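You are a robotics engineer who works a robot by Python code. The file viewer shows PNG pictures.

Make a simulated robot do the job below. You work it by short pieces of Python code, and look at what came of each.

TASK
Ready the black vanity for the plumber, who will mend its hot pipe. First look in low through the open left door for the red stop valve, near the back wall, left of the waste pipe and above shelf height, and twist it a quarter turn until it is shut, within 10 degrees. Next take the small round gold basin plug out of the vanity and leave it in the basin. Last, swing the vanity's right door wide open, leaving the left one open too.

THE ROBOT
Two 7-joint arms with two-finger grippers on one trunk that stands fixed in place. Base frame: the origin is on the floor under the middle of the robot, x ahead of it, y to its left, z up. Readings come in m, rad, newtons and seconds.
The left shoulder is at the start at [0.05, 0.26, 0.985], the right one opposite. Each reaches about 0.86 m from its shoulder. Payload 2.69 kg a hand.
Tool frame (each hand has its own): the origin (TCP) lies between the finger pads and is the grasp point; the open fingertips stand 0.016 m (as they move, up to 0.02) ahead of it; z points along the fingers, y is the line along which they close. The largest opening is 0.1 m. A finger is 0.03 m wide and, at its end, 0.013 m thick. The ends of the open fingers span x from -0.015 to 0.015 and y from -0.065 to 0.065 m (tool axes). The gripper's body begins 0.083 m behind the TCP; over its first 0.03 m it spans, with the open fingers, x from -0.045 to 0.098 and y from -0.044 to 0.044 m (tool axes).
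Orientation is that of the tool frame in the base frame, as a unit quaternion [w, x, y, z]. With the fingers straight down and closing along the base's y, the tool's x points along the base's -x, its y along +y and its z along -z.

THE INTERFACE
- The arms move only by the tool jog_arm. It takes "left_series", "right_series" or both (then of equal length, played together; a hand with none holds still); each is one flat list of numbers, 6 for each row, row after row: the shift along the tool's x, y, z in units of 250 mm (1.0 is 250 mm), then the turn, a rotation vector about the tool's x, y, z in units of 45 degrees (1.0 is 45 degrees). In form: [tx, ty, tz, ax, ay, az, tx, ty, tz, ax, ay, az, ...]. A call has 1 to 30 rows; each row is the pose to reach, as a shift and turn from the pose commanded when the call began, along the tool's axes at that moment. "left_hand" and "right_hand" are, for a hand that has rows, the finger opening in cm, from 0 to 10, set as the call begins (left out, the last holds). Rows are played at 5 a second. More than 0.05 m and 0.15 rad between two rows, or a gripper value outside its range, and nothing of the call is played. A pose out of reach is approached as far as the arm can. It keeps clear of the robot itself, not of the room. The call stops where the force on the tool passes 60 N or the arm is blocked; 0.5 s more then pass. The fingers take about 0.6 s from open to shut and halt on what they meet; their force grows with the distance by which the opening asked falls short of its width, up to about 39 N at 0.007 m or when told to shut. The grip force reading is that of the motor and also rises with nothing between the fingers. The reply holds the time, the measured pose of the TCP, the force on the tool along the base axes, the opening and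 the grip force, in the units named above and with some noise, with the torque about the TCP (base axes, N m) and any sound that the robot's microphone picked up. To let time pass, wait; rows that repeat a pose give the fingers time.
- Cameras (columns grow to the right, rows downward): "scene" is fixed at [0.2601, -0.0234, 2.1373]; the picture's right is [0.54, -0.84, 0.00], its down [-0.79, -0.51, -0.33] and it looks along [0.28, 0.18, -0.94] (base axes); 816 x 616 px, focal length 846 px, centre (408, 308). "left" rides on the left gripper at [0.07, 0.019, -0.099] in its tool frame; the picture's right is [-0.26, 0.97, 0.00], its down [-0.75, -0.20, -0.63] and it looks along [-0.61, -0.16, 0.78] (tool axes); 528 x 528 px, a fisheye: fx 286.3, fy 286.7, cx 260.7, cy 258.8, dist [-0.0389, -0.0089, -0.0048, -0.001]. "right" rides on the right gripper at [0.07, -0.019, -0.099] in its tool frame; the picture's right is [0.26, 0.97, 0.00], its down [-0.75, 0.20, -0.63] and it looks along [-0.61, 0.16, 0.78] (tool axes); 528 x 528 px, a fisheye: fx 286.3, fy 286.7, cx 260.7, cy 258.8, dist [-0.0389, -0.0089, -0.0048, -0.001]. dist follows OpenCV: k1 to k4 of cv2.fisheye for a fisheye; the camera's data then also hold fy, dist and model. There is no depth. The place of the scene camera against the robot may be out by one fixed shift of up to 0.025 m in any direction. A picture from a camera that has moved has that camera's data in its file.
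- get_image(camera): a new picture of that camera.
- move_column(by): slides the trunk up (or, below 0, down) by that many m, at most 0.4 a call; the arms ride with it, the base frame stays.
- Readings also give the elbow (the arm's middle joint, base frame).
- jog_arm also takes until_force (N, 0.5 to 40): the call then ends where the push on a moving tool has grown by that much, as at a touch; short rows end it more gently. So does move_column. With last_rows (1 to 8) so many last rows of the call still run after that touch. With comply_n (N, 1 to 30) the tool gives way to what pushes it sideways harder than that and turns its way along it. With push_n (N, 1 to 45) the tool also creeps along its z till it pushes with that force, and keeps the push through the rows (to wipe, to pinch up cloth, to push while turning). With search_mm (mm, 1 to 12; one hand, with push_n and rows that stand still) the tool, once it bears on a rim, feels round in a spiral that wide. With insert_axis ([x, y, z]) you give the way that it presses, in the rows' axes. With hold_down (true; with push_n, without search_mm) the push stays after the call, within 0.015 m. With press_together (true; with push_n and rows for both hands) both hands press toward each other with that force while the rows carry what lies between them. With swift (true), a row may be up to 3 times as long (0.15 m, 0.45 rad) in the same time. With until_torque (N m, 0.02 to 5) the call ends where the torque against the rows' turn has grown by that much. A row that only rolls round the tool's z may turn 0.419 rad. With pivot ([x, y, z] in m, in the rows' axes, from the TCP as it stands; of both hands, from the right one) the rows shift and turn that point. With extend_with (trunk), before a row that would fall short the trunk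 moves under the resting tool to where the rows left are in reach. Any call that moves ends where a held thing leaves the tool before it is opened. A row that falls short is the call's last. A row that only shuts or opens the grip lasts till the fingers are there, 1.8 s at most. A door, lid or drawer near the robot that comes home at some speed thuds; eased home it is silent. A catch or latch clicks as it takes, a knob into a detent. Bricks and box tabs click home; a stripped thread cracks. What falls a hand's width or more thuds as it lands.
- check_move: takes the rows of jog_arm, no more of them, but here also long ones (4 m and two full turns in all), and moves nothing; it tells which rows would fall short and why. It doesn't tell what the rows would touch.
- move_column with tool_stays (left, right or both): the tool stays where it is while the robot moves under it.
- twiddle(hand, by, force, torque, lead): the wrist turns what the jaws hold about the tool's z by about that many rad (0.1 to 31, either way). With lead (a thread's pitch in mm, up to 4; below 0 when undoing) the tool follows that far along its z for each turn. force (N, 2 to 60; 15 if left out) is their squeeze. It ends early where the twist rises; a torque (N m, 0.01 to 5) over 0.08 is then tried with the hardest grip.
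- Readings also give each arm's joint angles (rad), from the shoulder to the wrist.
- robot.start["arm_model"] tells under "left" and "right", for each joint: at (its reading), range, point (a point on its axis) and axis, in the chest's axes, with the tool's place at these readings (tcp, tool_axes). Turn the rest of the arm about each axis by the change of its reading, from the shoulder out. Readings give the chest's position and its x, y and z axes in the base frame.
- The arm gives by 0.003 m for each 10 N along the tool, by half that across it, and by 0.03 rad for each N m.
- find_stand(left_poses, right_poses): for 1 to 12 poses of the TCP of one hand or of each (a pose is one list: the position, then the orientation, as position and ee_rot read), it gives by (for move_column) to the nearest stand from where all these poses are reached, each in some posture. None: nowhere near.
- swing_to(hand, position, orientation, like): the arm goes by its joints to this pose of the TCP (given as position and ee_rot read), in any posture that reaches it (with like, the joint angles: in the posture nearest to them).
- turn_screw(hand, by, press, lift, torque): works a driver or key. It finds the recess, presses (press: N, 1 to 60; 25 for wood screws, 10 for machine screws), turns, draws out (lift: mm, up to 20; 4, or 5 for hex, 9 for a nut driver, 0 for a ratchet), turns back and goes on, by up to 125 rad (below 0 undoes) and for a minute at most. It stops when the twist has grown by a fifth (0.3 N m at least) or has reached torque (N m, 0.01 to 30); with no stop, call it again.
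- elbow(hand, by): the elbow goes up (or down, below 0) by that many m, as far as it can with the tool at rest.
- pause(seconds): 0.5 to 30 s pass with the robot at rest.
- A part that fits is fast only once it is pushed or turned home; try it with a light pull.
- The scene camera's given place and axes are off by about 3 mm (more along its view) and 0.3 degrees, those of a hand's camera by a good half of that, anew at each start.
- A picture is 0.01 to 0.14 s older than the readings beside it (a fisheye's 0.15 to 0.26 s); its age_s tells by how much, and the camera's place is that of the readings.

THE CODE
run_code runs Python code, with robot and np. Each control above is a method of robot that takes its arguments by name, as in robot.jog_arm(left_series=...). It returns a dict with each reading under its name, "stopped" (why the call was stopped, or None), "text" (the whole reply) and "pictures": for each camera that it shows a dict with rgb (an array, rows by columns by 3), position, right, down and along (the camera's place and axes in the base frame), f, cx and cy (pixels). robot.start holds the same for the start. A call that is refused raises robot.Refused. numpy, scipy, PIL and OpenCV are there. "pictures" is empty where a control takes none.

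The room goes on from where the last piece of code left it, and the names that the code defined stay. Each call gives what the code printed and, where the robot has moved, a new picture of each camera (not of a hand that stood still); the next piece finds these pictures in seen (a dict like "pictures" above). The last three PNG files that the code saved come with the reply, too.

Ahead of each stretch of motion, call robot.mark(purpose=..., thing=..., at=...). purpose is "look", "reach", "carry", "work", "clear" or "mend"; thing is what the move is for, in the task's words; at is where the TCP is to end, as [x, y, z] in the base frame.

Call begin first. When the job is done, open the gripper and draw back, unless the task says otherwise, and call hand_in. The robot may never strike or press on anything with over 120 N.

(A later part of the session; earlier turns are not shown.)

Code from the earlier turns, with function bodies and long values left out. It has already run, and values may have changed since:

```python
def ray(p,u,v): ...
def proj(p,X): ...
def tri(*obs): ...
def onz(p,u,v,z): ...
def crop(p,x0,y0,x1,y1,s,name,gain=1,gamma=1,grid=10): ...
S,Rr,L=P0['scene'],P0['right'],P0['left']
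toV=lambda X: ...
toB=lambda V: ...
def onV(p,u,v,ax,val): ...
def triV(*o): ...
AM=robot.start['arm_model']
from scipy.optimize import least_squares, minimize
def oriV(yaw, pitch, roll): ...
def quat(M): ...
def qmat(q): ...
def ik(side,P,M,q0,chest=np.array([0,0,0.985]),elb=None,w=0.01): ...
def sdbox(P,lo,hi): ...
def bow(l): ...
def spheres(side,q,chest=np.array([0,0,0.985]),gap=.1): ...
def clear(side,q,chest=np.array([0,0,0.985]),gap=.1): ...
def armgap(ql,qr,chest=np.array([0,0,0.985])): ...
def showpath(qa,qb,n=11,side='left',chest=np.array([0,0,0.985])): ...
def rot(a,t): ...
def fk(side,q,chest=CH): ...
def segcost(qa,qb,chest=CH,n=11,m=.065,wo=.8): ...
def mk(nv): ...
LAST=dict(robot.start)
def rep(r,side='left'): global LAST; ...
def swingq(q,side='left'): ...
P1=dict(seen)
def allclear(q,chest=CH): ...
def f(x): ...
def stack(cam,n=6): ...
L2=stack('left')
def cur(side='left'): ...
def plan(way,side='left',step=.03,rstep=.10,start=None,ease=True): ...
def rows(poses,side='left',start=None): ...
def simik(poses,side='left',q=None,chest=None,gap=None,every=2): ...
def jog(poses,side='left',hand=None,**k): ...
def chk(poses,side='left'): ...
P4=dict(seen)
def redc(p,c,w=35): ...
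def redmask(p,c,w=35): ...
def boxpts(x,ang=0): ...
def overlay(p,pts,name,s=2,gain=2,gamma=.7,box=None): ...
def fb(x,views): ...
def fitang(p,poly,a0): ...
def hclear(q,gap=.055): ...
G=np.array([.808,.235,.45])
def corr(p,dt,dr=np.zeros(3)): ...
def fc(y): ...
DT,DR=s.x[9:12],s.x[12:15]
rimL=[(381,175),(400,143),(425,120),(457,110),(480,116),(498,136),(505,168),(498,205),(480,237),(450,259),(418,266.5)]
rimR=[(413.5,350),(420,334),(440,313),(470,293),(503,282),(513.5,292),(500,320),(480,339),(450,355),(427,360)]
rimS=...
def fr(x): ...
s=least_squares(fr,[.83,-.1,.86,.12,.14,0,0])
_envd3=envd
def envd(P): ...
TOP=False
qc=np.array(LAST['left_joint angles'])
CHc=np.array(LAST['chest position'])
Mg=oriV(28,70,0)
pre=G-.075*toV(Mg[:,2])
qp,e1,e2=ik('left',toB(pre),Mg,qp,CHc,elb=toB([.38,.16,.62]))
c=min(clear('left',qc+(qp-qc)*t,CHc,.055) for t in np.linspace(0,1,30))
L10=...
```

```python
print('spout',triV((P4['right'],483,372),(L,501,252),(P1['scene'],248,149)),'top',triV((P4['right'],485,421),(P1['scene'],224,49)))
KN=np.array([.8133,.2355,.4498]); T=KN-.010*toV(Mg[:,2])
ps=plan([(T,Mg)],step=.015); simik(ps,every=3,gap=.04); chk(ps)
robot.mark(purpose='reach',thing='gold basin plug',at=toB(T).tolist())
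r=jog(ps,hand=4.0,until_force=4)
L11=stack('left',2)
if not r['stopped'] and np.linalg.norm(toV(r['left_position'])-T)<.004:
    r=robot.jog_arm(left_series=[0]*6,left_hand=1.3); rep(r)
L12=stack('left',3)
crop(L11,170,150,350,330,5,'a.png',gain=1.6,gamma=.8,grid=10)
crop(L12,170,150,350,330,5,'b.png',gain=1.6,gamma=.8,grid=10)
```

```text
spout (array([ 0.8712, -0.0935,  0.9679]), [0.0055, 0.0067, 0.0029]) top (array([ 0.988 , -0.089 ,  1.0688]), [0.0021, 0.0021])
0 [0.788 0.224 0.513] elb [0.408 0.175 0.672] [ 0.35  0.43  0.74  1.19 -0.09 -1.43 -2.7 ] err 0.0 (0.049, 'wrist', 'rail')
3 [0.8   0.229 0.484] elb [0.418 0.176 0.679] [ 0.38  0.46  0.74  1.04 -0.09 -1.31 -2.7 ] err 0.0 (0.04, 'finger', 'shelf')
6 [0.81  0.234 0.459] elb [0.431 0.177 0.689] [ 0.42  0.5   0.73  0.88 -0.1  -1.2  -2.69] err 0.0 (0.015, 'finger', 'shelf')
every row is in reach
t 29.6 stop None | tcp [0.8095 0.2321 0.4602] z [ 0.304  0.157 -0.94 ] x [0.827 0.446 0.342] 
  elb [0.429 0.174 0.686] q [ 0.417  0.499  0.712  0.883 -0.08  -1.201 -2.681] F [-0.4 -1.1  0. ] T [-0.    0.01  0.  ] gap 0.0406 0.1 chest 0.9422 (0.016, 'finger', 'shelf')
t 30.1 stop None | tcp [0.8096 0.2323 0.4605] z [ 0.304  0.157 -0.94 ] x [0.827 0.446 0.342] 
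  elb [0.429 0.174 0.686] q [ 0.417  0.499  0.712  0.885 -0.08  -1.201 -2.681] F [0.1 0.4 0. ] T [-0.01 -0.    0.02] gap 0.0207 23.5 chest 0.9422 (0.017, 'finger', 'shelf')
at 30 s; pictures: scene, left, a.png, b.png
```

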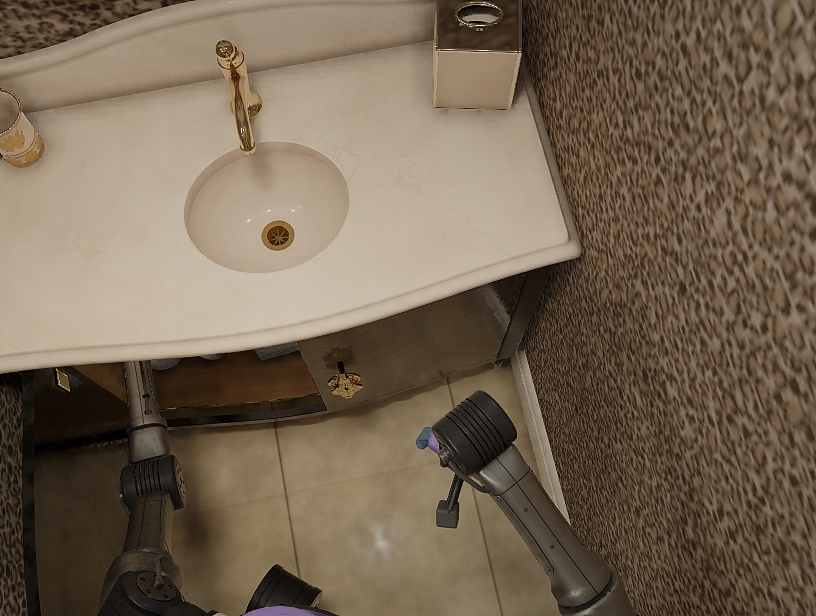

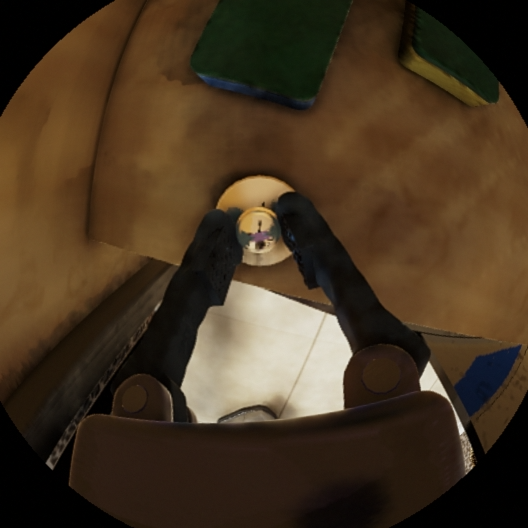

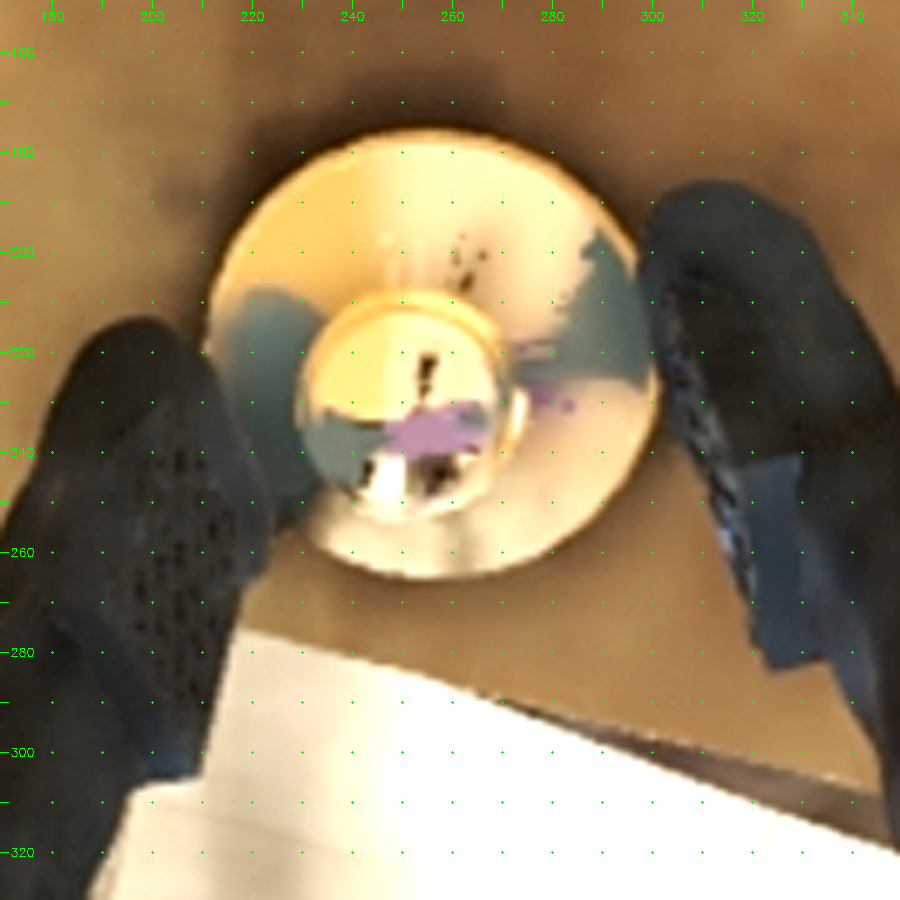

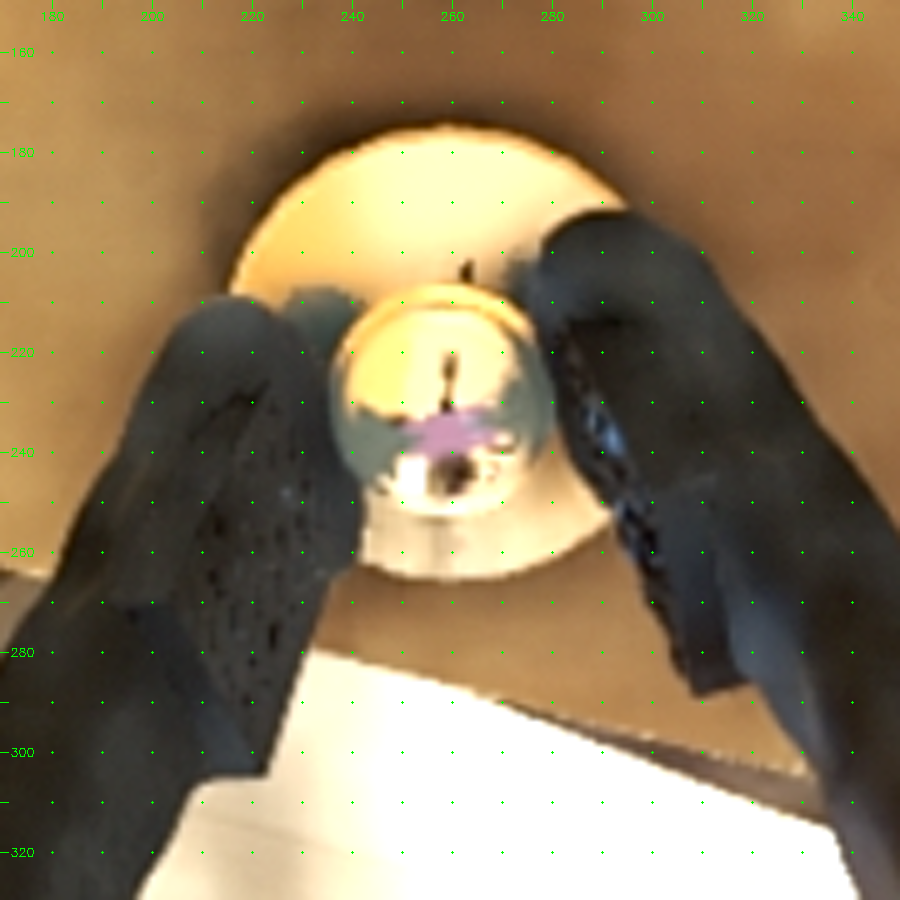

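```python
def envd(P):
    D=_envd3(P)
    D['faucet']=np.minimum(sdbox(P,[.855,-.113,.955],[1.0,-.082,1.01]),sdbox(P,[.96,-.125,.86],[1.02,-.07,1.09]))
    if TOP:
        e=np.hypot((P[:,0]-.82)/.12,(P[:,1]+.10)/.135); h=(1-e)*.125
        D['counter']=np.where(e<1,np.hypot(h,np.maximum(0,P[:,2]-.868)),D['counter']); del D['basin'],D['pipe']
    return D
TOP=False
p=toV(cur()[0])
ps=plan([(p+[-.005,-.003,.035],None),([.70,.16,.505],oriV(22,68,0)),([.56,.02,.525],oriV(0,66,0)),([.47,-.10,.56],oriV(-20,66,0))],step=.03);print(len(ps))
qB=simik(ps,every=2);chk(ps)
TOP=True
ch2=np.array([0,0,1.15]); st=(ps[-1][0]+[0,0,.208],ps[-1][1])
ps2=plan([([.485,-.14,.86],oriV(-20,58,0)),([.58,-.14,.945],oriV(-12,58,0)),([.72,-.115,.935],oriV(-8,64,0)),([.78,-.10,.88],oriV(-8,68,0)),([.815,-.10,.78],oriV(-8,70,0))],start=st);print(len(ps2))
simik(ps2,q=qB,chest=ch2); TOP=False
```

```text
22
0 [0.808 0.232 0.479] elb [0.427 0.179 0.686] [ 0.4   0.49  0.72  0.97 -0.08 -1.27 -2.69] err 0.0 (0.035, 'finger', 'shelf')
2 [0.799 0.226 0.498] elb [0.416 0.178 0.678] [ 0.37  0.46  0.72  1.09 -0.08 -1.35 -2.69] err 0.0 (0.052, 'finger', 'sponges')
4 [0.764 0.204 0.501] elb [0.381 0.172 0.654] [ 0.28  0.36  0.72  1.31 -0.08 -1.43 -2.68] err 0.0 (0.058, 'finger', 'shelf')
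6 [0.713 0.17  0.504] elb [0.33  0.164 0.631] [ 0.17  0.23  0.69  1.55 -0.1  -1.49 -2.67] err 0.0 (0.057, 'wrist', 'rail')
8 [0.671 0.135 0.508] elb [0.289 0.158 0.619] [ 0.08  0.13  0.63  1.74 -0.12 -1.53 -2.68] err 0.0 (0.064, 'wrist', 'rail')
10 [0.629 0.096 0.513] elb [0.251 0.153 0.613] [ 0.01  0.04  0.55  1.88 -0.14 -1.54 -2.7 ] err 0.0 (0.081, 'wrist', 'counter')
12 [0.59  0.054 0.519] elb [0.219 0.148 0.612] [-0.05 -0.03  0.44  2.   -0.18 -1.56 -2.73] err 0.0 (0.089, 'elbow', 'ldoor')
14 [0.555 0.014 0.526] elb [0.196 0.144 0.612] [-0.1  -0.08  0.32  2.07 -0.21 -1.57 -2.76] err 0.0 (0.073, 'cam', 'rdoor')
16 [ 0.524 -0.024  0.536] elb [0.181 0.139 0.614] [-0.12 -0.12  0.21  2.13 -0.25 -1.59 -2.78] err 0.0 (0.06, 'cam', 'rdoor')
18 [ 0.498 -0.059  0.546] elb [0.173 0.132 0.615] [-0.12 -0.14  0.1   2.15 -0.29 -1.61 -2.81] err 0.0 (0.071, 'cam', 'rdoor')
20 [ 0.478 -0.088  0.556] elb [0.17  0.123 0.616] [-0.11 -0.16  0.01  2.16 -0.32 -1.64 -2.83] err 0.0 (0.087, 'finger', 'knob')
21 [ 0.47 -0.1   0.56] elb [0.169 0.119 0.617] [-0.11 -0.17 -0.02  2.16 -0.33 -1.65 -2.84] err 0.0 (0.09, 'finger', 'knob')
every row is in reach
24
0 [ 0.47  -0.109  0.783] elb [0.173 0.11  0.825] [-0.08 -0.18 -0.04  2.18 -0.36 -1.68 -2.83] err 0.0 (0.088, 'cam', 'counter')
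2 [ 0.474 -0.127  0.817] elb [0.184 0.091 0.826] [-0.01 -0.19 -0.09  2.2  -0.42 -1.73 -2.84] err 0.0 (0.093, 'finger', 'counter')
4 [ 0.483 -0.14   0.854] elb [0.201 0.071 0.829] [ 0.07 -0.2  -0.12  2.22 -0.46 -1.78 -2.85] err 0.0 (0.085, 'finger', 'counter')
6 [ 0.505 -0.14   0.895] elb [0.231 0.044 0.837] [ 0.2  -0.2  -0.09  2.23 -0.49 -1.88 -2.88] err 0.0 (0.068, 'finger', 'counter')
8 [ 0.55  -0.14   0.935] elb [0.281 0.008 0.858] [ 0.4  -0.17  0.    2.14 -0.49 -1.97 -2.91] err 0.0 (0.061, 'finger', 'counter')
10 [ 0.6   -0.139  0.945] elb [ 0.32  -0.007  0.877] [ 0.53 -0.13  0.1   1.99 -0.46 -1.97 -2.91] err 0.0 (0.061, 'finger', 'counter')
12 [ 0.659 -0.129  0.942] elb [ 0.359 -0.009  0.896] [ 0.63 -0.05  0.21  1.81 -0.4  -1.92 -2.93] err 0.0 (0.058, 'finger', 'counter')
14 [ 0.715 -0.116  0.936] elb [ 0.395 -0.006  0.918] [ 0.73  0.03  0.29  1.61 -0.35 -1.86 -2.95] err 0.0 (0.05, 'finger', 'counter')
16 [ 0.758 -0.104  0.91 ] elb [0.42  0.003 0.932] [ 0.79  0.09  0.35  1.41 -0.3  -1.77 -2.97] err 0.0 (0.052, 'cam', 'faucet')
18 [ 0.786 -0.1    0.87 ] elb [0.432 0.011 0.939] [ 0.81  0.14  0.38  1.23 -0.27 -1.65 -2.97] err 0.0 (0.015, 'cam', 'faucet')
20 [ 0.803 -0.1    0.832] elb [0.439 0.016 0.943] [ 0.82  0.16  0.39  1.07 -0.26 -1.53 -2.96] err 0.0 (-0.003, 'cam', 'faucet')
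22 [ 0.813 -0.1    0.796] elb [0.444 0.02  0.946] [ 0.83  0.18  0.4   0.94 -0.25 -1.42 -2.94] err 0.0 (0.011, 'cam', 'faucet')
23 [ 0.815 -0.1    0.78 ] elb [0.446 0.022 0.947] [ 0.83  0.19  0.4   0.88 -0.25 -1.37 -2.93] err 0.0 (0.025, 'cam', 'faucet')
at 30 s; pictures: scene
```

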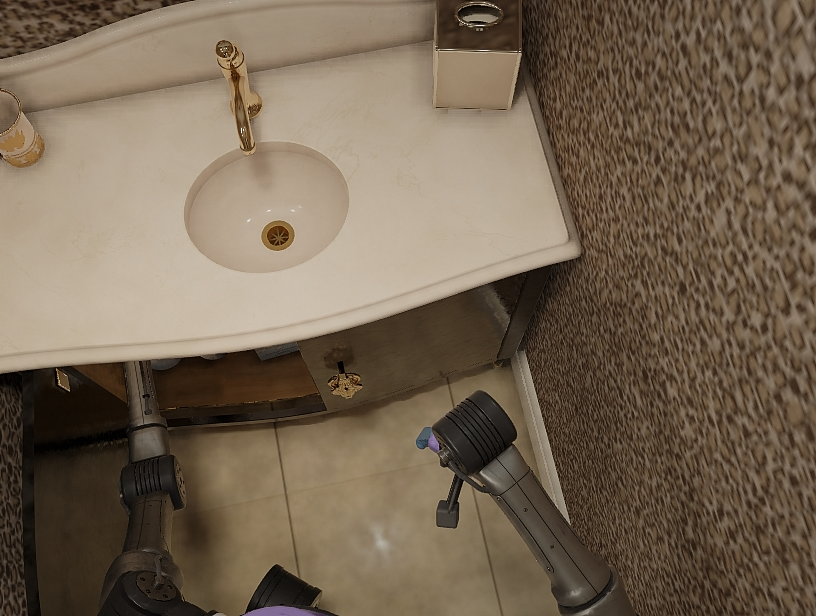

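```python
TOP=False
ps=plan([(p+[-.005,-.003,.035],None),([.70,.14,.495],oriV(24,67,0)),([.55,-.01,.50],oriV(15,62,0)),([.49,-.15,.52],oriV(5,58,0))],step=.033);print(len(ps))
qB=simik(ps,every=2);chk(ps)
TOP=True
ch2=np.array([0,0,1.142]); st=(ps[-1][0]+[0,0,.2],ps[-1][1])
ps2=plan([([.505,-.19,.86],oriV(5,54,0)),([.59,-.17,.95],oriV(15,54,0)),([.72,-.10,.945],oriV(28,62,0)),([.775,-.075,.89],oriV(35,67,0)),([.79,-.08,.83],oriV(35,70,0)),([.815,-.10,.78],oriV(35,70,0))],start=st);print(len(ps2))
simik(ps2,q=qB,chest=ch2); TOP=False
```

```text
21
0 [0.808 0.231 0.482] elb [0.426 0.179 0.686] [ 0.4   0.49  0.72  0.98 -0.08 -1.28 -2.69] err 0.0 (0.036, 'finger', 'sponges')
2 [0.797 0.223 0.495] elb [0.414 0.177 0.676] [ 0.37  0.45  0.72  1.1  -0.08 -1.35 -2.68] err 0.0 (0.052, 'finger', 'shelf')
4 [0.76  0.193 0.495] elb [0.375 0.166 0.651] [ 0.28  0.34  0.71  1.32 -0.1  -1.42 -2.65] err 0.0 (0.051, 'finger', 'shelf')
6 [0.709 0.148 0.495] elb [0.323 0.151 0.628] [ 0.18  0.19  0.65  1.55 -0.16 -1.47 -2.61] err 0.0 (0.062, 'finger', 'shelf')
8 [0.662 0.107 0.495] elb [0.277 0.139 0.617] [ 0.1   0.07  0.58  1.72 -0.23 -1.48 -2.57] err 0.0 (0.08, 'wrist', 'rail')
10 [0.614 0.064 0.497] elb [0.231 0.126 0.613] [ 0.02 -0.05  0.47  1.86 -0.32 -1.48 -2.53] err 0.0 (0.1, 'body', 'rdoor')
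12 [0.571 0.019 0.499] elb [0.193 0.114 0.615] [-0.04 -0.15  0.35  1.93 -0.43 -1.47 -2.48] err 0.0 (0.08, 'cam', 'rdoor')
14 [ 0.54  -0.027  0.501] elb [0.169 0.1   0.619] [-0.07 -0.23  0.22  1.95 -0.54 -1.45 -2.44] err 0.0 (0.053, 'cam', 'rdoor')
16 [ 0.517 -0.073  0.507] elb [0.156 0.085 0.624] [-0.06 -0.28  0.11  1.93 -0.64 -1.43 -2.4 ] err 0.0 (0.049, 'finger', 'knob')
18 [ 0.5   -0.115  0.514] elb [0.151 0.069 0.629] [-0.04 -0.32  0.02  1.89 -0.71 -1.43 -2.37] err 0.0 (0.055, 'finger', 'knob')
20 [ 0.49 -0.15  0.52] elb [0.151 0.055 0.633] [-0.01 -0.35 -0.04  1.83 -0.77 -1.43 -2.35] err 0.0 (0.066, 'finger', 'knob')
every row is in reach
26
0 [ 0.49  -0.157  0.736] elb [0.153 0.046 0.835] [ 0.02 -0.37 -0.05  1.84 -0.79 -1.46 -2.37] err 0.0 (0.066, 'cam', 'counter')
2 [ 0.492 -0.172  0.773] elb [0.16  0.028 0.84 ] [ 0.08 -0.39 -0.08  1.87 -0.83 -1.54 -2.4 ] err 0.0 (0.075, 'cam', 'counter')
4 [ 0.497 -0.184  0.814] elb [0.173 0.01  0.846] [ 0.15 -0.4  -0.11  1.9  -0.86 -1.62 -2.44] err 0.0 (0.078, 'finger', 'counter')
6 [ 0.504 -0.19   0.857] elb [ 0.191 -0.009  0.853] [ 0.24 -0.4  -0.13  1.92 -0.89 -1.72 -2.48] err 0.0 (0.07, 'finger', 'counter')
8 [ 0.529 -0.186  0.906] elb [ 0.223 -0.036  0.868] [ 0.39 -0.4  -0.08  1.92 -0.93 -1.82 -2.54] err 0.0 (0.056, 'finger', 'counter')
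10 [ 0.575 -0.174  0.946] elb [ 0.27  -0.061  0.892] [ 0.57 -0.35  0.03  1.84 -0.94 -1.89 -2.57] err 0.0 (0.064, 'finger', 'counter')
12 [ 0.623 -0.155  0.95 ] elb [ 0.308 -0.065  0.907] [ 0.68 -0.28  0.15  1.73 -0.91 -1.88 -2.55] err 0.0 (0.066, 'finger', 'counter')
14 [ 0.678 -0.124  0.948] elb [ 0.352 -0.061  0.924] [ 0.78 -0.19  0.28  1.61 -0.85 -1.87 -2.54] err 0.0 (0.064, 'finger', 'counter')
16 [ 0.725 -0.097  0.944] elb [ 0.391 -0.055  0.947] [ 0.88 -0.09  0.39  1.44 -0.81 -1.85 -2.5 ] err 0.0 (0.06, 'finger', 'counter')
18 [ 0.765 -0.078  0.908] elb [ 0.417 -0.041  0.958] [ 0.93 -0.01  0.49  1.25 -0.77 -1.77 -2.4 ] err 0.0 (0.037, 'cam', 'faucet')
20 [ 0.782 -0.076  0.864] elb [ 0.427 -0.032  0.961] [ 0.94  0.02  0.54  1.09 -0.73 -1.68 -2.33] err 0.0 (0.01, 'cam', 'faucet')
22 [ 0.793 -0.081  0.823] elb [ 0.434 -0.025  0.962] [ 0.94  0.05  0.57  0.95 -0.7  -1.57 -2.28] err 0.0 (-0.002, 'cam', 'faucet')
24 [ 0.807 -0.093  0.792] elb [ 0.451 -0.02   0.977] [ 0.99  0.1   0.57  0.72 -0.7  -1.45 -2.19] err 0.0 (0.012, 'cam', 'faucet')
25 [ 0.815 -0.1    0.78 ] elb [ 0.463 -0.016  0.992] [ 1.04  0.13  0.56  0.57 -0.71 -1.38 -2.13] err 0.0 (0.024, 'cam', 'faucet')
at 30 s; pictures: scene
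```

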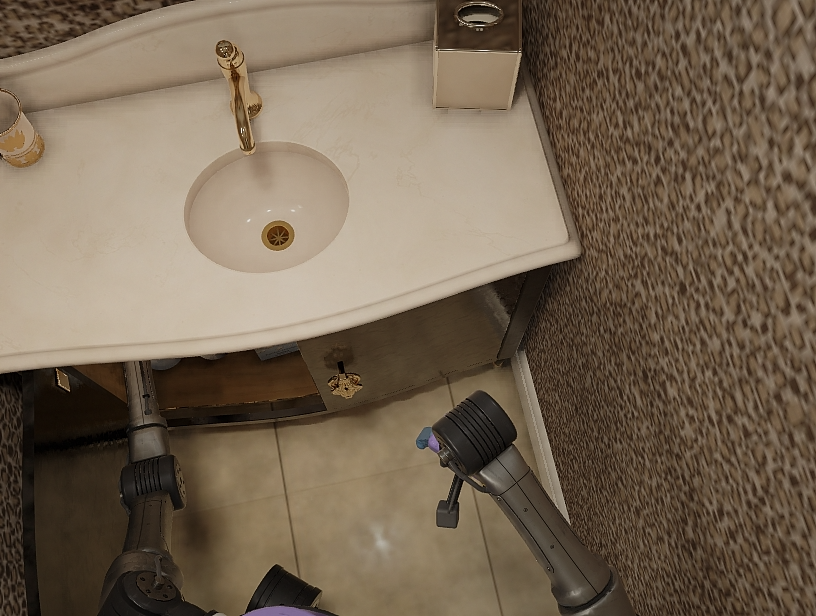

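```python
TOP=False
CHc=np.array(LAST['chest position'])
ps=plan([(p+[-.012,-.008,.042],None)],step=.02); qA=simik(ps,every=9)
qB,e1,e2=ik('left',toB([.475,-.12,.56]),oriV(-5,60,0),np.array([-0.11,0.1,-0.3,2.1,-0.3,-1.6,-2.4]),CHc,elb=toB([.29,.16,.62]));print(qB,e1,e2)
showpath(qA,qB,9,chest=CHc)
c1=min(clear('left',qA+(qB-qA)*t,CHc,.03) for t in np.linspace(0,1,30))
c2=min(clear('left',qB,CHc+[0,0,h],.03) for h in np.linspace(0,.2,10)); print(c1,c2)
Tp=np.array([toV(fk('left',qA+(qB-qA)*t,CHc)[0]) for t in np.linspace(0,1,40)]); zmin=Tp[Tp[:,0]>.73,2].min(); print('lowest over shelf',zmin)
if c1[0]>.035 and c2[0]>.035 and zmin>.475:
    robot.mark(purpose='carry',thing='gold basin plug',at=toB([.82,-.1,.78]).tolist())
    r=jog(ps)
    if not r['stopped'] and r['left_finger_gap']>.017:
        r=swingq(qB)
        L13=stack('left',1)
        if not r['stopped'] and r['left_finger_gap']>.017:
            r=robot.move_column(by=0.2); rep(r)
```

```text
0 [0.807 0.231 0.469] elb [0.426 0.178 0.685] [ 0.4   0.49  0.72  0.94 -0.08 -1.24 -2.68] err 0.0 (0.025, 'finger', 'shelf')
3 [0.798 0.224 0.503] elb [0.416 0.177 0.677] [ 0.37  0.46  0.72  1.11 -0.08 -1.37 -2.68] err 0.0 (0.055, 'finger', 'sponges')
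[ 0.0324  0.2167 -0.4001  2.0763 -0.2611 -1.7763 -2.1041] 1.560220051768553e-06 3.5164803747871417e-06
0.00 tcp [0.8  0.22 0.5 ] z [ 0.3   0.16 -0.94] elb [0.42 0.18 0.68] off 0.0 (0.041, 'finger', 'sponges') 0.399
0.12 tcp [0.79 0.19 0.52] z [ 0.34  0.21 -0.92] elb [0.4  0.18 0.67] off 0.02 (0.051, 'wrist', 'rail') 0.4
0.25 tcp [0.77 0.14 0.52] z [ 0.38  0.24 -0.89] elb [0.39 0.17 0.66] off 0.04 (0.041, 'wrist', 'rail') 0.401
0.38 tcp [0.74 0.09 0.53] z [ 0.42  0.25 -0.87] elb [0.37 0.17 0.65] off 0.05 (0.037, 'wrist', 'rail') 0.402
0.50 tcp [0.71 0.04 0.53] z [ 0.46  0.23 -0.86] elb [0.36 0.17 0.64] off 0.06 (0.03, 'wrist', 'rdoor') 0.403
0.62 tcp [ 0.66 -0.01  0.54] z [ 0.49  0.19 -0.85] elb [0.34 0.17 0.63] off 0.06 (0.006, 'finger', 'rdoor') 0.372
0.75 tcp [ 0.61 -0.06  0.54] z [ 0.51  0.12 -0.85] elb [0.32 0.17 0.63] off 0.05 (-0.016, 'cam', 'rdoor') 0.332
0.88 tcp [ 0.54 -0.09  0.55] z [ 0.52  0.05 -0.86] elb [0.3  0.17 0.62] off 0.03 (0.016, 'finger', 'knob') 0.3
1.00 tcp [ 0.48 -0.12  0.56] z [ 0.5  -0.04 -0.87] elb [0.28 0.17 0.62] off 0.0 (0.084, 'elbow', 'ldoor') 0.273
(-0.018, 'cam', 'rdoor') (0.078, 'cam', 'counter')
lowest over shelf 0.5024999997227342
at 30 s; pictures: none, as the robot has not moved
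```

```python
ps=plan([(p+[-.005,-.003,.036],None),([.72,.185,.505],oriV(22,68,0)),([.63,.115,.51],oriV(14,66,0))],step=.033); qA=simik(ps,every=3); chk(ps)
showpath(qA,qB,7,chest=CHc)
robot.mark(purpose='carry',thing='gold basin plug',at=toB([.82,-.1,.78]).tolist())
c1=min(clear('left',qA+(qB-qA)*t,CHc,.03) for t in np.linspace(0,1,30))
if c1[0]>.035:
    r=jog(ps); qA=np.array(r['left_joint angles'])
    c1=min(clear('left',qA+(qB-qA)*t,CHc,.03) for t in np.linspace(0,1,30)); print(c1)
    if c1[0]>.035 and not r['stopped'] and r['left_finger_gap']>.017:
        r=swingq(qB)
        L13=stack('left',1)
        if not r['stopped'] and r['left_finger_gap']>.017:
            r=robot.move_column(by=0.2); rep(r)
```

```text
0 [0.808 0.231 0.482] elb [0.426 0.179 0.686] [ 0.4   0.49  0.72  0.98 -0.08 -1.28 -2.69] err 0.0 (0.036, 'finger', 'sponges')
3 [0.76  0.207 0.503] elb [0.376 0.176 0.652] [ 0.26  0.36  0.73  1.33 -0.07 -1.43 -2.7 ] err 0.0 (0.058, 'wrist', 'rail')
6 [0.68  0.157 0.508] elb [0.294 0.168 0.621] [ 0.07  0.16  0.67  1.71 -0.08 -1.51 -2.72] err 0.0 (0.064, 'wrist', 'rail')
9 [0.63  0.115 0.51 ] elb [0.247 0.159 0.613] [-0.01  0.05  0.59  1.89 -0.13 -1.52 -2.71] err 0.0 (0.077, 'elbow', 'ldoor')
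every row is in reach
0.00 tcp [0.63 0.12 0.51] z [ 0.39  0.1  -0.91] elb [0.25 0.16 0.61] off 0.0 (0.077, 'elbow', 'ldoor') 0.408
0.17 tcp [0.62 0.06 0.53] z [ 0.42  0.07 -0.9 ] elb [0.25 0.16 0.61] off 0.02 (0.075, 'wrist', 'counter') 0.408
0.33 tcp [0.61 0.01 0.54] z [ 0.44  0.05 -0.9 ] elb [0.26 0.16 0.61] off 0.04 (0.04, 'finger', 'rdoor') 0.372
0.50 tcp [ 0.58 -0.03  0.55] z [ 0.46  0.03 -0.89] elb [0.27 0.16 0.62] off 0.04 (0.013, 'finger', 'rdoor') 0.335
0.67 tcp [ 0.55 -0.07  0.56] z [ 0.48  0.   -0.88] elb [0.27 0.17 0.62] off 0.04 (0.004, 'finger', 'knob') 0.306
0.83 tcp [ 0.52 -0.1   0.56] z [ 0.49 -0.02 -0.87] elb [0.28 0.17 0.62] off 0.02 (0.044, 'finger', 'knob') 0.287
1.00 tcp [ 0.48 -0.12  0.56] z [ 0.5  -0.04 -0.87] elb [0.28 0.17 0.62] off 0.0 (0.084, 'elbow', 'ldoor') 0.273
at 30 s; pictures: scene
```

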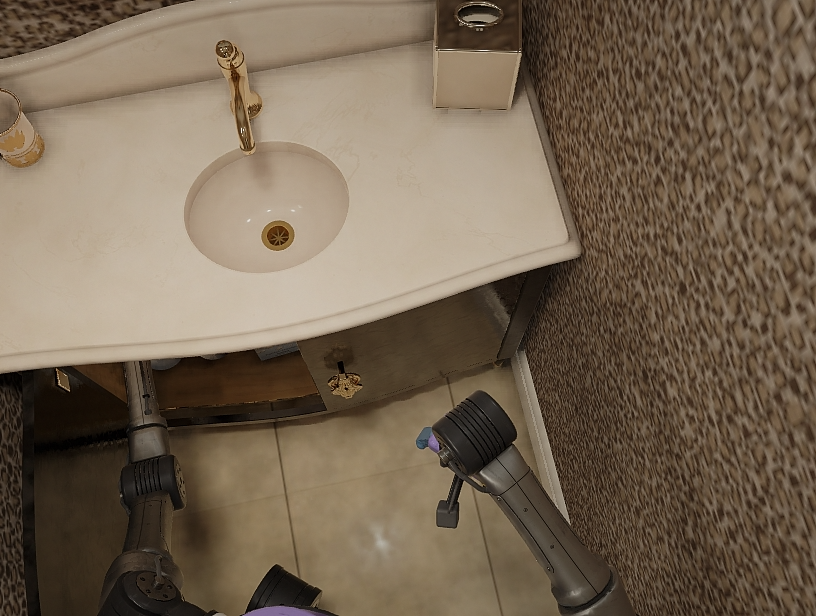

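```python
ps=plan([(p+[-.005,-.003,.036],None),([.70,.16,.505],oriV(22,68,0)),([.555,.02,.52],oriV(5,65,0)),([.475,-.115,.555],oriV(-10,62,0))],step=.033);print(len(ps))
sv=AM['left']['range'][1][0]; AM['left']['range'][1][0]=.12
qB=simik(ps,every=2); AM['left']['range'][1][0]=sv
t=robot.check_move(left_series=rows(ps))['text'];print(t)
if 'every row' in t:
    robot.mark(purpose='carry',thing='gold basin plug',at=toB([.82,-.1,.78]).tolist())
    r=jog(ps); L13=stack('left',1)
    qB=np.array(r['left_joint angles'])
    c2=min(clear('left',qB,CHc+[0,0,h],.03) for h in np.linspace(0,.2,10)); print(c2)
    if c2[0]>.04 and not r['stopped'] and r['left_finger_gap']>.017:
        r=robot.move_column(by=0.2); rep(r)
```

```text
21
0 [0.808 0.232 0.481] elb [0.426 0.179 0.686] [ 0.4   0.49  0.72  0.97 -0.08 -1.28 -2.69] err 0.0 (0.036, 'finger', 'sponges')
2 [0.797 0.225 0.499] elb [0.415 0.178 0.677] [ 0.37  0.46  0.72  1.1  -0.08 -1.36 -2.69] err 0.0 (0.054, 'finger', 'sponges')
4 [0.757 0.2   0.502] elb [0.374 0.171 0.651] [ 0.26  0.35  0.72  1.34 -0.08 -1.44 -2.68] err 0.0 (0.058, 'wrist', 'rail')
6 [0.704 0.163 0.505] elb [0.321 0.162 0.628] [ 0.15  0.21  0.68  1.6  -0.11 -1.5  -2.67] err 0.0 (0.058, 'wrist', 'rail')
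8 [0.658 0.125 0.509] elb [0.278 0.163 0.617] [ 0.05  0.12  0.59  1.78 -0.12 -1.54 -2.65] err 0.0 (0.07, 'wrist', 'rail')
10 [0.612 0.084 0.512] elb [0.248 0.188 0.615] [-0.08  0.12  0.42  1.93 -0.09 -1.56 -2.54] err 0.0 (0.05, 'elbow', 'ldoor')
12 [0.571 0.04  0.517] elb [0.23  0.201 0.616] [-0.15  0.12  0.25  2.03 -0.12 -1.58 -2.46] err 0.0 (0.04, 'elbow', 'ldoor')
14 [ 0.537 -0.004  0.524] elb [0.225 0.202 0.616] [-0.16  0.12  0.09  2.08 -0.17 -1.6  -2.41] err 0.0 (0.042, 'elbow', 'ldoor')
16 [ 0.51  -0.046  0.535] elb [0.228 0.194 0.615] [-0.14  0.12 -0.06  2.11 -0.22 -1.64 -2.37] err 0.0 (0.053, 'elbow', 'ldoor')
18 [ 0.49  -0.084  0.545] elb [0.238 0.182 0.614] [-0.09  0.12 -0.18  2.11 -0.26 -1.68 -2.34] err 0.0 (0.069, 'elbow', 'ldoor')
20 [ 0.475 -0.115  0.555] elb [0.249 0.167 0.613] [-0.03  0.12 -0.28  2.09 -0.28 -1.71 -2.31] err 0.0 (0.083, 'finger', 'knob')
every row is in reach
t 34.7 stop None | tcp [ 0.4742 -0.1132  0.5543] z [ 0.462 -0.079 -0.883] x [ 0.869 -0.159  0.469] 
  elb [0.208 0.145 0.612] q [-0.07  -0.019 -0.19   2.096 -0.374 -1.663 -2.459] F [ 0.5  0.2 -0.8] T [-0.01 -0.01  0.03] gap 0.0207 39.4 chest 0.9424 (0.083, 'finger', 'knob')
(0.076, 'cam', 'counter')
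t 37.7 stop None | tcp [ 0.4747 -0.1137  0.7546] z [ 0.462 -0.08  -0.883] x [ 0.87  -0.156  0.469] 
  elb [0.207 0.146 0.808] q [-0.07  -0.021 -0.187  2.096 -0.372 -1.663 -2.463] F [-0.8  0.4 -0.8] T [ 0.    0.   -0.06] gap 0.0207 38.2 chest 1.142 (0.078, 'cam', 'counter')
at 38 s; pictures: scene, right, left
```

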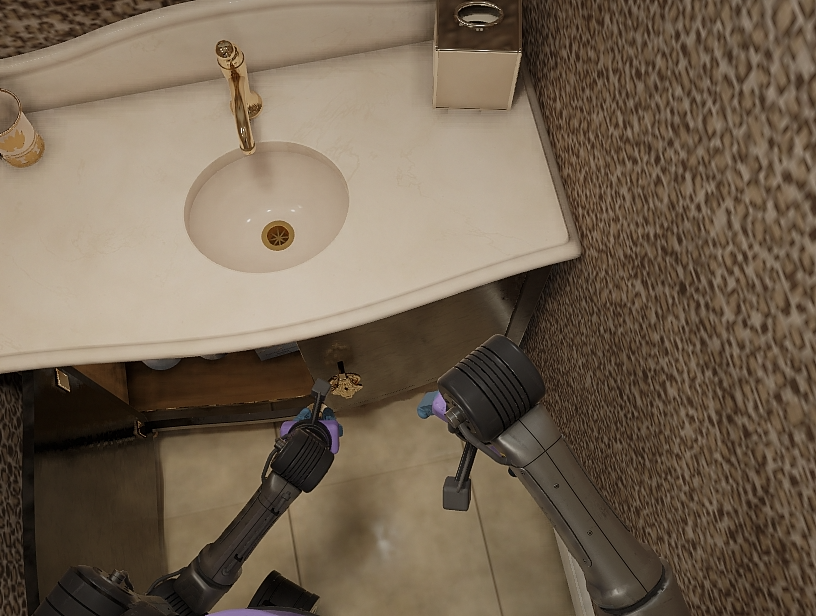

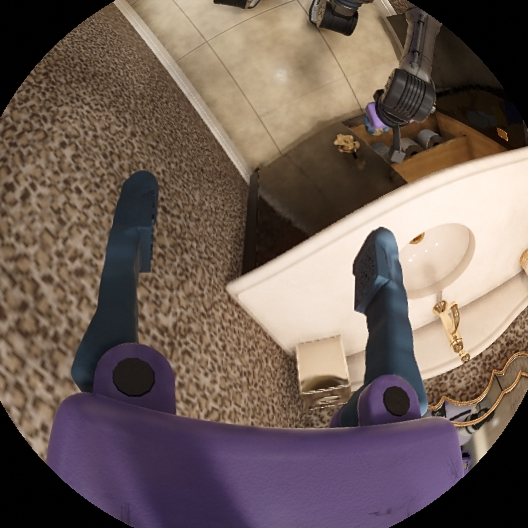

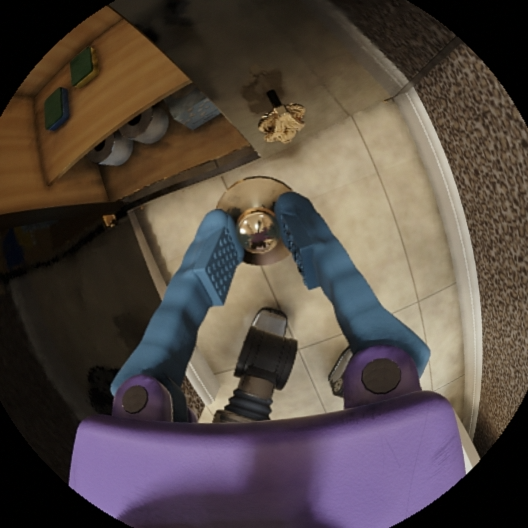

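```python
P14=dict(seen);L14=stack('left',4);R14=stack('right',4)
TOP=True
ps2=plan([([.495,-.14,.86],oriV(-10,56,0)),([.58,-.14,.95],oriV(-8,55,0)),([.74,-.11,.945],oriV(-5,62,0))],step=.033);print(len(ps2))
AM['left']['range'][1][0]=-.02
qC=simik(ps2); AM['left']['range'][1][0]=sv
t=robot.check_move(left_series=rows(ps2))['text'];print(t)
if 'every row' in t:
    robot.mark(purpose='carry',thing='gold basin plug',at=toB([.82,-.1,.78]).tolist())
    r=jog(ps2)
```

```text
16
0 [ 0.475 -0.119  0.772] elb [0.216 0.136 0.812] [-0.04 -0.02 -0.21  2.12 -0.39 -1.71 -2.46] err 0.0 (0.083, 'cam', 'counter')
2 [ 0.481 -0.132  0.813] elb [0.236 0.115 0.813] [ 0.05 -0.02 -0.24  2.16 -0.42 -1.81 -2.48] err 0.0 (0.089, 'finger', 'counter')
4 [ 0.495 -0.14   0.859] elb [0.261 0.09  0.819] [ 0.16 -0.02 -0.25  2.19 -0.44 -1.9  -2.52] err 0.0 (0.076, 'finger', 'counter')
6 [ 0.526 -0.14   0.914] elb [0.298 0.055 0.835] [ 0.32 -0.02 -0.18  2.18 -0.44 -2.01 -2.62] err 0.002 (0.059, 'finger', 'counter')
8 [ 0.576 -0.14   0.95 ] elb [0.332 0.025 0.857] [ 0.47 -0.02 -0.06  2.08 -0.42 -2.01 -2.72] err 0.007 (0.062, 'finger', 'counter')
10 [ 0.626 -0.136  0.95 ] elb [0.359 0.012 0.875] [ 0.57  0.    0.05  1.94 -0.38 -1.99 -2.77] err 0.0 (0.066, 'finger', 'counter')
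12 [ 0.677 -0.126  0.949] elb [0.389 0.012 0.894] [ 0.66  0.06  0.13  1.78 -0.32 -1.94 -2.81] err 0.0 (0.065, 'finger', 'counter')
14 [ 0.721 -0.115  0.946] elb [0.415 0.013 0.913] [ 0.74  0.12  0.19  1.62 -0.27 -1.89 -2.83] err 0.0 (0.062, 'finger', 'counter')
15 [ 0.74  -0.11   0.945] elb [0.426 0.015 0.922] [ 0.77  0.14  0.21  1.54 -0.26 -1.86 -2.84] err 0.0 (0.068, 'finger', 'counter')
every row is in reach
t 41.4 stop None | tcp [ 0.7395 -0.112   0.9436] z [ 0.467 -0.04  -0.884] x [ 0.88  -0.074  0.468] 
  elb [0.424 0.014 0.922] q [ 0.771  0.141  0.211  1.543 -0.257 -1.861 -2.836] F [-0.8  0.5 -0.9] T [ 0.02 -0.01 -0.03] gap 0.0207 38.5 chest 1.1424 (0.067, 'finger', 'counter')
at 41 s; pictures: scene, left
```

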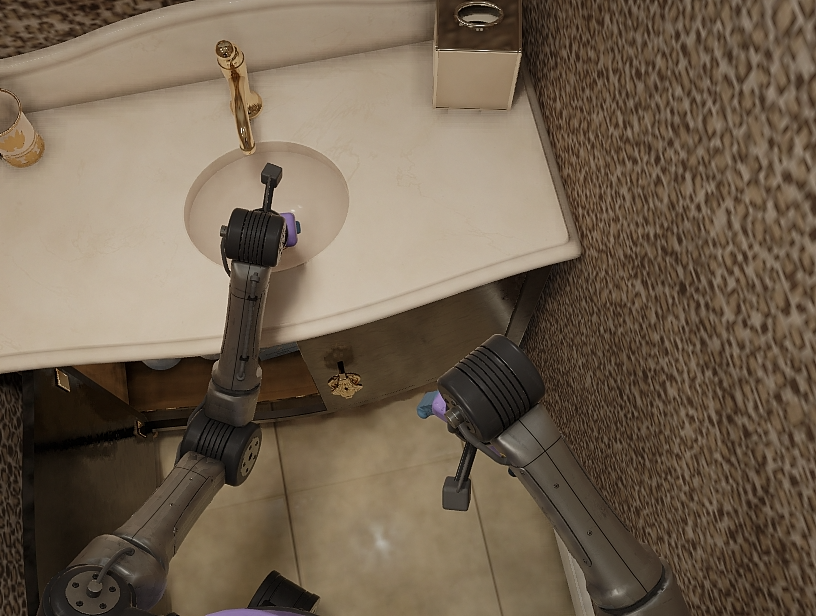

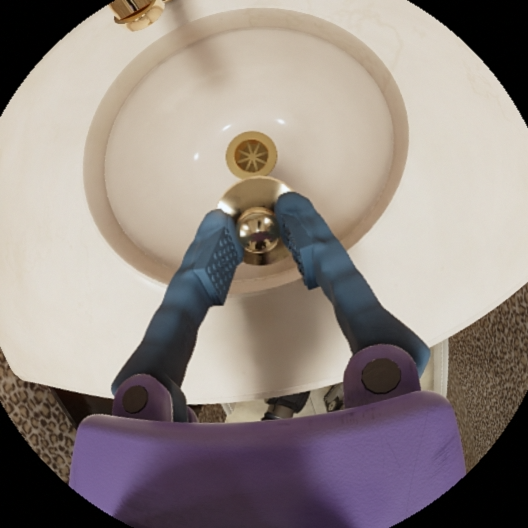

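```python
L15=corr(stack('left',4),DT,DR); Lc=corr(L,DT,DR)
print('drain',triV((L15,252,156),(Lc,412.5,163)),triV((L15,252,156),(Lc,412.5,163),(R14,417,237)))
print('spout',triV((L15,143,15),(P4['right'],483,371),(Lc,499,251)))
dr_=triV((L15,252,156),(Lc,412.5,163))[0]
print('ring dia',np.linalg.norm(onV(L15,226,156,2,dr_[2])-onV(L15,278,156,2,dr_[2])),'hole',np.linalg.norm(onV(L15,235.5,156,2,dr_[2])-onV(L15,269,156,2,dr_[2])))
print('rim',[onV(L15,a,b,2,.868).round(3) for a,b in((83,165),(409,135),(255,8),(240,293))])
# plug axis in tool frame
OFF=qmat(quat(Mg)).T@(toB([.8140,.2340,.419])-toB([.8096,.2323,.4605])); print(OFF)
for yaw,lm in((-5,-.12),(-10,-.135),(10,-.135)):
    Mp=oriV(yaw,70,0); Tf=np.array([dr_[0],dr_[1],dr_[2]+.012])-toV(Mp@OFF)
    ps3=plan([([.785,lm,.87],oriV(yaw,62,0)),([.805,lm+.005,.815],oriV(yaw,65,0)),(Tf,Mp)],step=.02); print(yaw,Tf); simik(ps3)
```

```text
drain (array([ 0.8162, -0.1014,  0.7418]), [0.0003, 0.0003]) (array([ 0.8111, -0.1   ,  0.7555]), [0.0034, 0.0042, 0.0049])
spout (array([ 0.8574, -0.0962,  0.9709]), [0.0032, 0.005, 0.0029])
ring dia 0.05984074714450146 hole 0.03846640465414645
rim [array([0.847, 0.03 , 0.868]), array([ 0.777, -0.228,  0.868]), array([ 0.923, -0.157,  0.868]), array([ 0.701, -0.073,  0.868])]
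[-0.0098  0.0006  0.0406]
-5 [ 0.8116 -0.1004  0.7953]
0 [ 0.746 -0.114  0.936] elb [0.426 0.015 0.922] [ 0.77  0.14  0.21  1.51 -0.25 -1.83 -2.83] err 0.0 (0.062, 'finger', 'counter')
2 [ 0.761 -0.117  0.914] elb [0.427 0.017 0.922] [ 0.77  0.15  0.22  1.43 -0.25 -1.75 -2.82] err 0.0 (0.055, 'finger', 'counter')
4 [ 0.777 -0.12   0.887] elb [0.428 0.021 0.921] [ 0.76  0.16  0.23  1.33 -0.24 -1.65 -2.81] err 0.0 (0.042, 'cam', 'faucet')
6 [ 0.791 -0.12   0.855] elb [0.429 0.025 0.92 ] [ 0.76  0.17  0.24  1.23 -0.23 -1.55 -2.8 ] err 0.0 (0.029, 'cam', 'faucet')
8 [ 0.802 -0.117  0.824] elb [0.434 0.028 0.923] [ 0.77  0.19  0.26  1.12 -0.21 -1.47 -2.79] err 0.0 (0.015, 'cam', 'faucet')
10 [ 0.809 -0.107  0.803] elb [0.446 0.03  0.934] [ 0.81  0.21  0.28  0.99 -0.18 -1.45 -2.81] err 0.0 (0.009, 'cam', 'faucet')
11 [ 0.812 -0.1    0.795] elb [0.451 0.032 0.939] [ 0.82  0.23  0.29  0.94 -0.17 -1.46 -2.83] err 0.0 (0.011, 'cam', 'faucet')
-10 [ 0.8117 -0.1     0.7953]
0 [ 0.745 -0.116  0.936] elb [0.426 0.014 0.923] [ 0.77  0.14  0.21  1.5  -0.25 -1.83 -2.83] err 0.0 (0.062, 'finger', 'counter')
2 [ 0.759 -0.126  0.916] elb [0.427 0.015 0.923] [ 0.78  0.15  0.21  1.42 -0.23 -1.74 -2.84] err 0.0 (0.052, 'finger', 'counter')
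4 [ 0.775 -0.133  0.89 ] elb [0.429 0.018 0.924] [ 0.78  0.16  0.22  1.32 -0.21 -1.64 -2.86] err 0.0 (0.046, 'finger', 'counter')
6 [ 0.79  -0.135  0.859] elb [0.431 0.022 0.924] [ 0.77  0.17  0.23  1.22 -0.19 -1.54 -2.87] err 0.0 (0.041, 'cam', 'faucet')
8 [ 0.801 -0.132  0.826] elb [0.436 0.025 0.927] [ 0.78  0.19  0.24  1.1  -0.17 -1.45 -2.86] err 0.0 (0.028, 'cam', 'faucet')
10 [ 0.808 -0.122  0.806] elb [0.445 0.028 0.934] [ 0.81  0.21  0.26  0.99 -0.15 -1.43 -2.88] err 0.0 (0.019, 'cam', 'faucet')
12 [ 0.812 -0.1    0.795] elb [0.452 0.037 0.937] [ 0.81  0.24  0.28  0.96 -0.12 -1.45 -2.92] err 0.0 (0.012, 'cam', 'faucet')
10 [ 0.8115 -0.1016  0.7953]
0 [ 0.745 -0.116  0.936] elb [0.425 0.012 0.924] [ 0.78  0.14  0.21  1.5  -0.27 -1.83 -2.8 ] err 0.0 (0.062, 'finger', 'counter')
2 [ 0.759 -0.126  0.917] elb [0.426 0.005 0.928] [ 0.8   0.12  0.2   1.39 -0.32 -1.75 -2.7 ] err 0.0 (0.054, 'finger', 'counter')
4 [ 0.775 -0.133  0.89 ] elb [ 0.428 -0.     0.934] [ 0.82  0.11  0.21  1.25 -0.37 -1.67 -2.58] err 0.0 (0.045, 'cam', 'faucet')
6 [ 0.789 -0.135  0.86 ] elb [ 0.432 -0.001  0.939] [ 0.84  0.12  0.22  1.11 -0.39 -1.57 -2.5 ] err 0.0 (0.032, 'cam', 'faucet')
8 [ 0.801 -0.132  0.827] elb [0.437 0.003 0.942] [ 0.85  0.14  0.23  0.99 -0.37 -1.48 -2.49] err 0.0 (0.019, 'cam', 'faucet')
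10 [ 0.808 -0.123  0.806] elb [0.446 0.008 0.949] [ 0.87  0.17  0.26  0.9  -0.33 -1.45 -2.51] err 0.0 (0.01, 'cam', 'faucet')
12 [ 0.811 -0.102  0.795] elb [0.453 0.018 0.949] [ 0.87  0.2   0.3   0.87 -0.3  -1.46 -2.55] err 0.0 (0.009, 'cam', 'faucet')
at 41 s; pictures: none, as the robot has not moved
```

```python
_envd4=envd
def envd(P):
    D=_envd4(P); D['faucet']=np.minimum(D['faucet'],sdbox(P,[.846,-.112,.958],[.9,-.084,1.0])); return D
Mp=oriV(-14,67,0); B=np.array([.805,-.144,.753]); Tf=B-toV(Mp@OFF); print(Tf)
ps3=plan([([.772,-.135,.885],oriV(-12,62,0)),(Tf+[-.002,0,.018],Mp)],step=.025); qq=simik(ps3,every=1); chk(ps3)
robot.mark(purpose='carry',thing='gold basin plug',at=toB(Tf).tolist())
r=jog(ps3)
if not r['stopped']:
    r=jog(plan([(Tf+[0,0,-.016],Mp)],step=.003,ease=False),until_force=2.5)
```

```text
[ 0.7985 -0.1418  0.7942]
0 [ 0.746 -0.117  0.935] elb [0.425 0.015 0.922] [ 0.77  0.14  0.21  1.5  -0.24 -1.82 -2.84] err 0.0 (0.06, 'finger', 'counter')
1 [ 0.753 -0.123  0.922] elb [0.425 0.016 0.921] [ 0.77  0.14  0.21  1.46 -0.23 -1.77 -2.86] err 0.0 (0.053, 'finger', 'counter')
2 [ 0.761 -0.129  0.908] elb [0.426 0.018 0.92 ] [ 0.76  0.15  0.21  1.41 -0.2  -1.71 -2.87] err 0.0 (0.046, 'finger', 'counter')
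3 [ 0.769 -0.134  0.891] elb [0.426 0.02  0.92 ] [ 0.76  0.16  0.22  1.36 -0.18 -1.65 -2.89] err 0.0 (0.042, 'finger', 'counter')
4 [ 0.777 -0.137  0.873] elb [0.428 0.022 0.921] [ 0.76  0.16  0.22  1.29 -0.17 -1.6  -2.91] err 0.0 (0.042, 'finger', 'counter')
5 [ 0.784 -0.139  0.855] elb [0.431 0.022 0.923] [ 0.77  0.17  0.23  1.22 -0.16 -1.56 -2.91] err 0.0 (0.038, 'finger', 'counter')
6 [ 0.789 -0.141  0.838] elb [0.435 0.021 0.927] [ 0.79  0.17  0.23  1.14 -0.15 -1.52 -2.91] err 0.0 (0.034, 'body', 'counter')
7 [ 0.793 -0.142  0.824] elb [0.438 0.021 0.93 ] [ 0.8   0.18  0.23  1.07 -0.14 -1.48 -2.92] err 0.0 (0.025, 'body', 'counter')
8 [ 0.796 -0.142  0.812] elb [0.44  0.021 0.933] [ 0.81  0.19  0.24  1.02 -0.14 -1.45 -2.92] err 0.0 (0.02, 'body', 'counter')
every row is in reach
t 43.7 stop None | tcp [ 0.7971 -0.1421  0.8127] z [ 0.383 -0.095 -0.919] x [ 0.891 -0.225  0.394] 
  elb [0.454 0.05  0.935] q [ 0.791  0.288  0.054  1.028  0.035 -1.461 -2.817] F [-0.1 -0.1 -0.5] T [ 0.03 -0.01  0.01] gap 0.0207 38.7 chest 1.142 (0.02, 'body', 'counter')
t 46.4 stop stopped in row 11 (left hand): the force on the tool changed by as much as was asked; the commanded pose now lies on the row's line, as far along as the tool got | tcp [ 0.7971 -0.1399  0.7861] z [ 0.38  -0.096 -0.92 ] x [ 0.892 -0.225  0.392] 
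  elb [0.454 0.051 0.928] q [ 0.771  0.288  0.049  0.981  0.042 -1.396 -2.812] F [-0.1  0.2  0.7] T [-0.02 -0.01  0.01] gap 0.0207 39.1 chest 1.142 (0.009, 'body', 'counter')
at 46 s; pictures: scene, left
```

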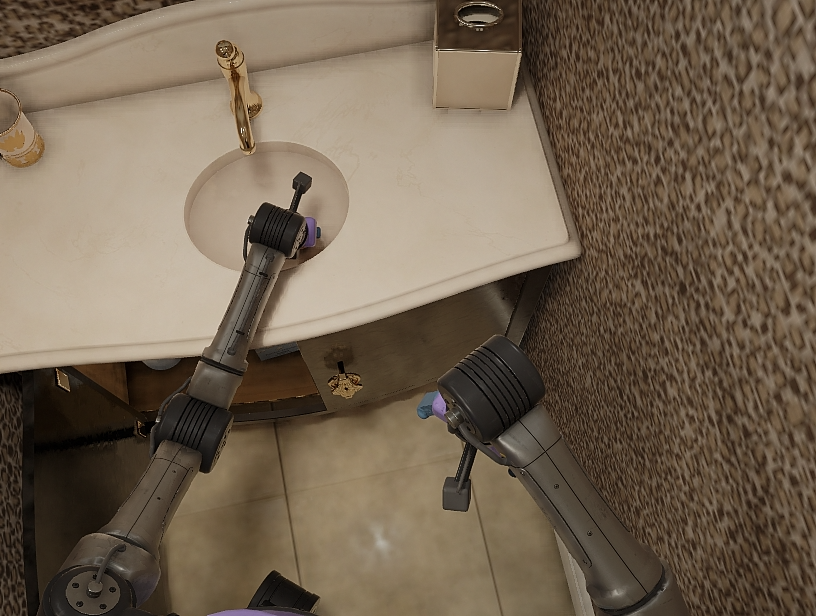

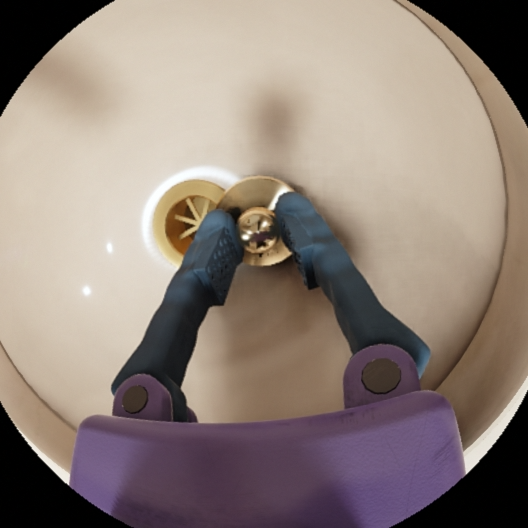

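```python
robot.mark(purpose='clear',thing='gold basin plug',at=toB([.74,-.12,.935]).tolist())
r=robot.jog_arm(left_series=[0]*6,left_hand=4.2); rep(r)
p=toV(cur()[0])
ps4=plan([(p+[-.005,0,.035],None),([.772,-.135,.885],oriV(-14,62,0)),([.735,-.13,.935],oriV(-14,58,0))],step=.03); simik(ps4,every=3)
r=jog(ps4)
```

```text
t 46.9 stop None | tcp [ 0.7972 -0.1398  0.7861] z [ 0.38  -0.096 -0.92 ] x [ 0.892 -0.225  0.392] 
  elb [0.454 0.051 0.928] q [ 0.771  0.288  0.049  0.983  0.042 -1.396 -2.812] F [-1.1  0.1  0. ] T [ 0.    0.   -0.01] gap 0.0421 0.0 chest 1.142 (0.009, 'body', 'counter')
0 [ 0.796 -0.14   0.801] elb [0.453 0.05  0.931] [ 0.78  0.29  0.05  1.02  0.04 -1.44 -2.81] err 0.0 (0.013, 'body', 'counter')
3 [ 0.78  -0.137  0.867] elb [0.451 0.056 0.926] [ 0.75  0.3   0.05  1.26  0.03 -1.6  -2.8 ] err 0.0 (0.034, 'finger', 'counter')
6 [ 0.746 -0.131  0.924] elb [0.442 0.062 0.914] [ 0.7   0.29  0.04  1.53  0.01 -1.75 -2.77] err 0.0 (0.044, 'finger', 'counter')
7 [ 0.735 -0.13   0.935] elb [0.44  0.063 0.912] [ 0.69  0.29  0.04  1.59  0.   -1.78 -2.77] err 0.0 (0.051, 'finger', 'counter')
t 49.0 stop None | tcp [ 0.7372 -0.128   0.9349] z [ 0.513 -0.127 -0.849] x [ 0.822 -0.211  0.529] 
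  elb [0.459 0.088 0.924] q [ 0.698  0.391 -0.063  1.588  0.122 -1.782 -2.669] F [ 0.2  0.6 -1. ] T [-0.02  0.02 -0.01] gap 0.0421 0.0 chest 1.1424 (0.052, 'finger', 'counter')
at 49 s; pictures: scene, left
```

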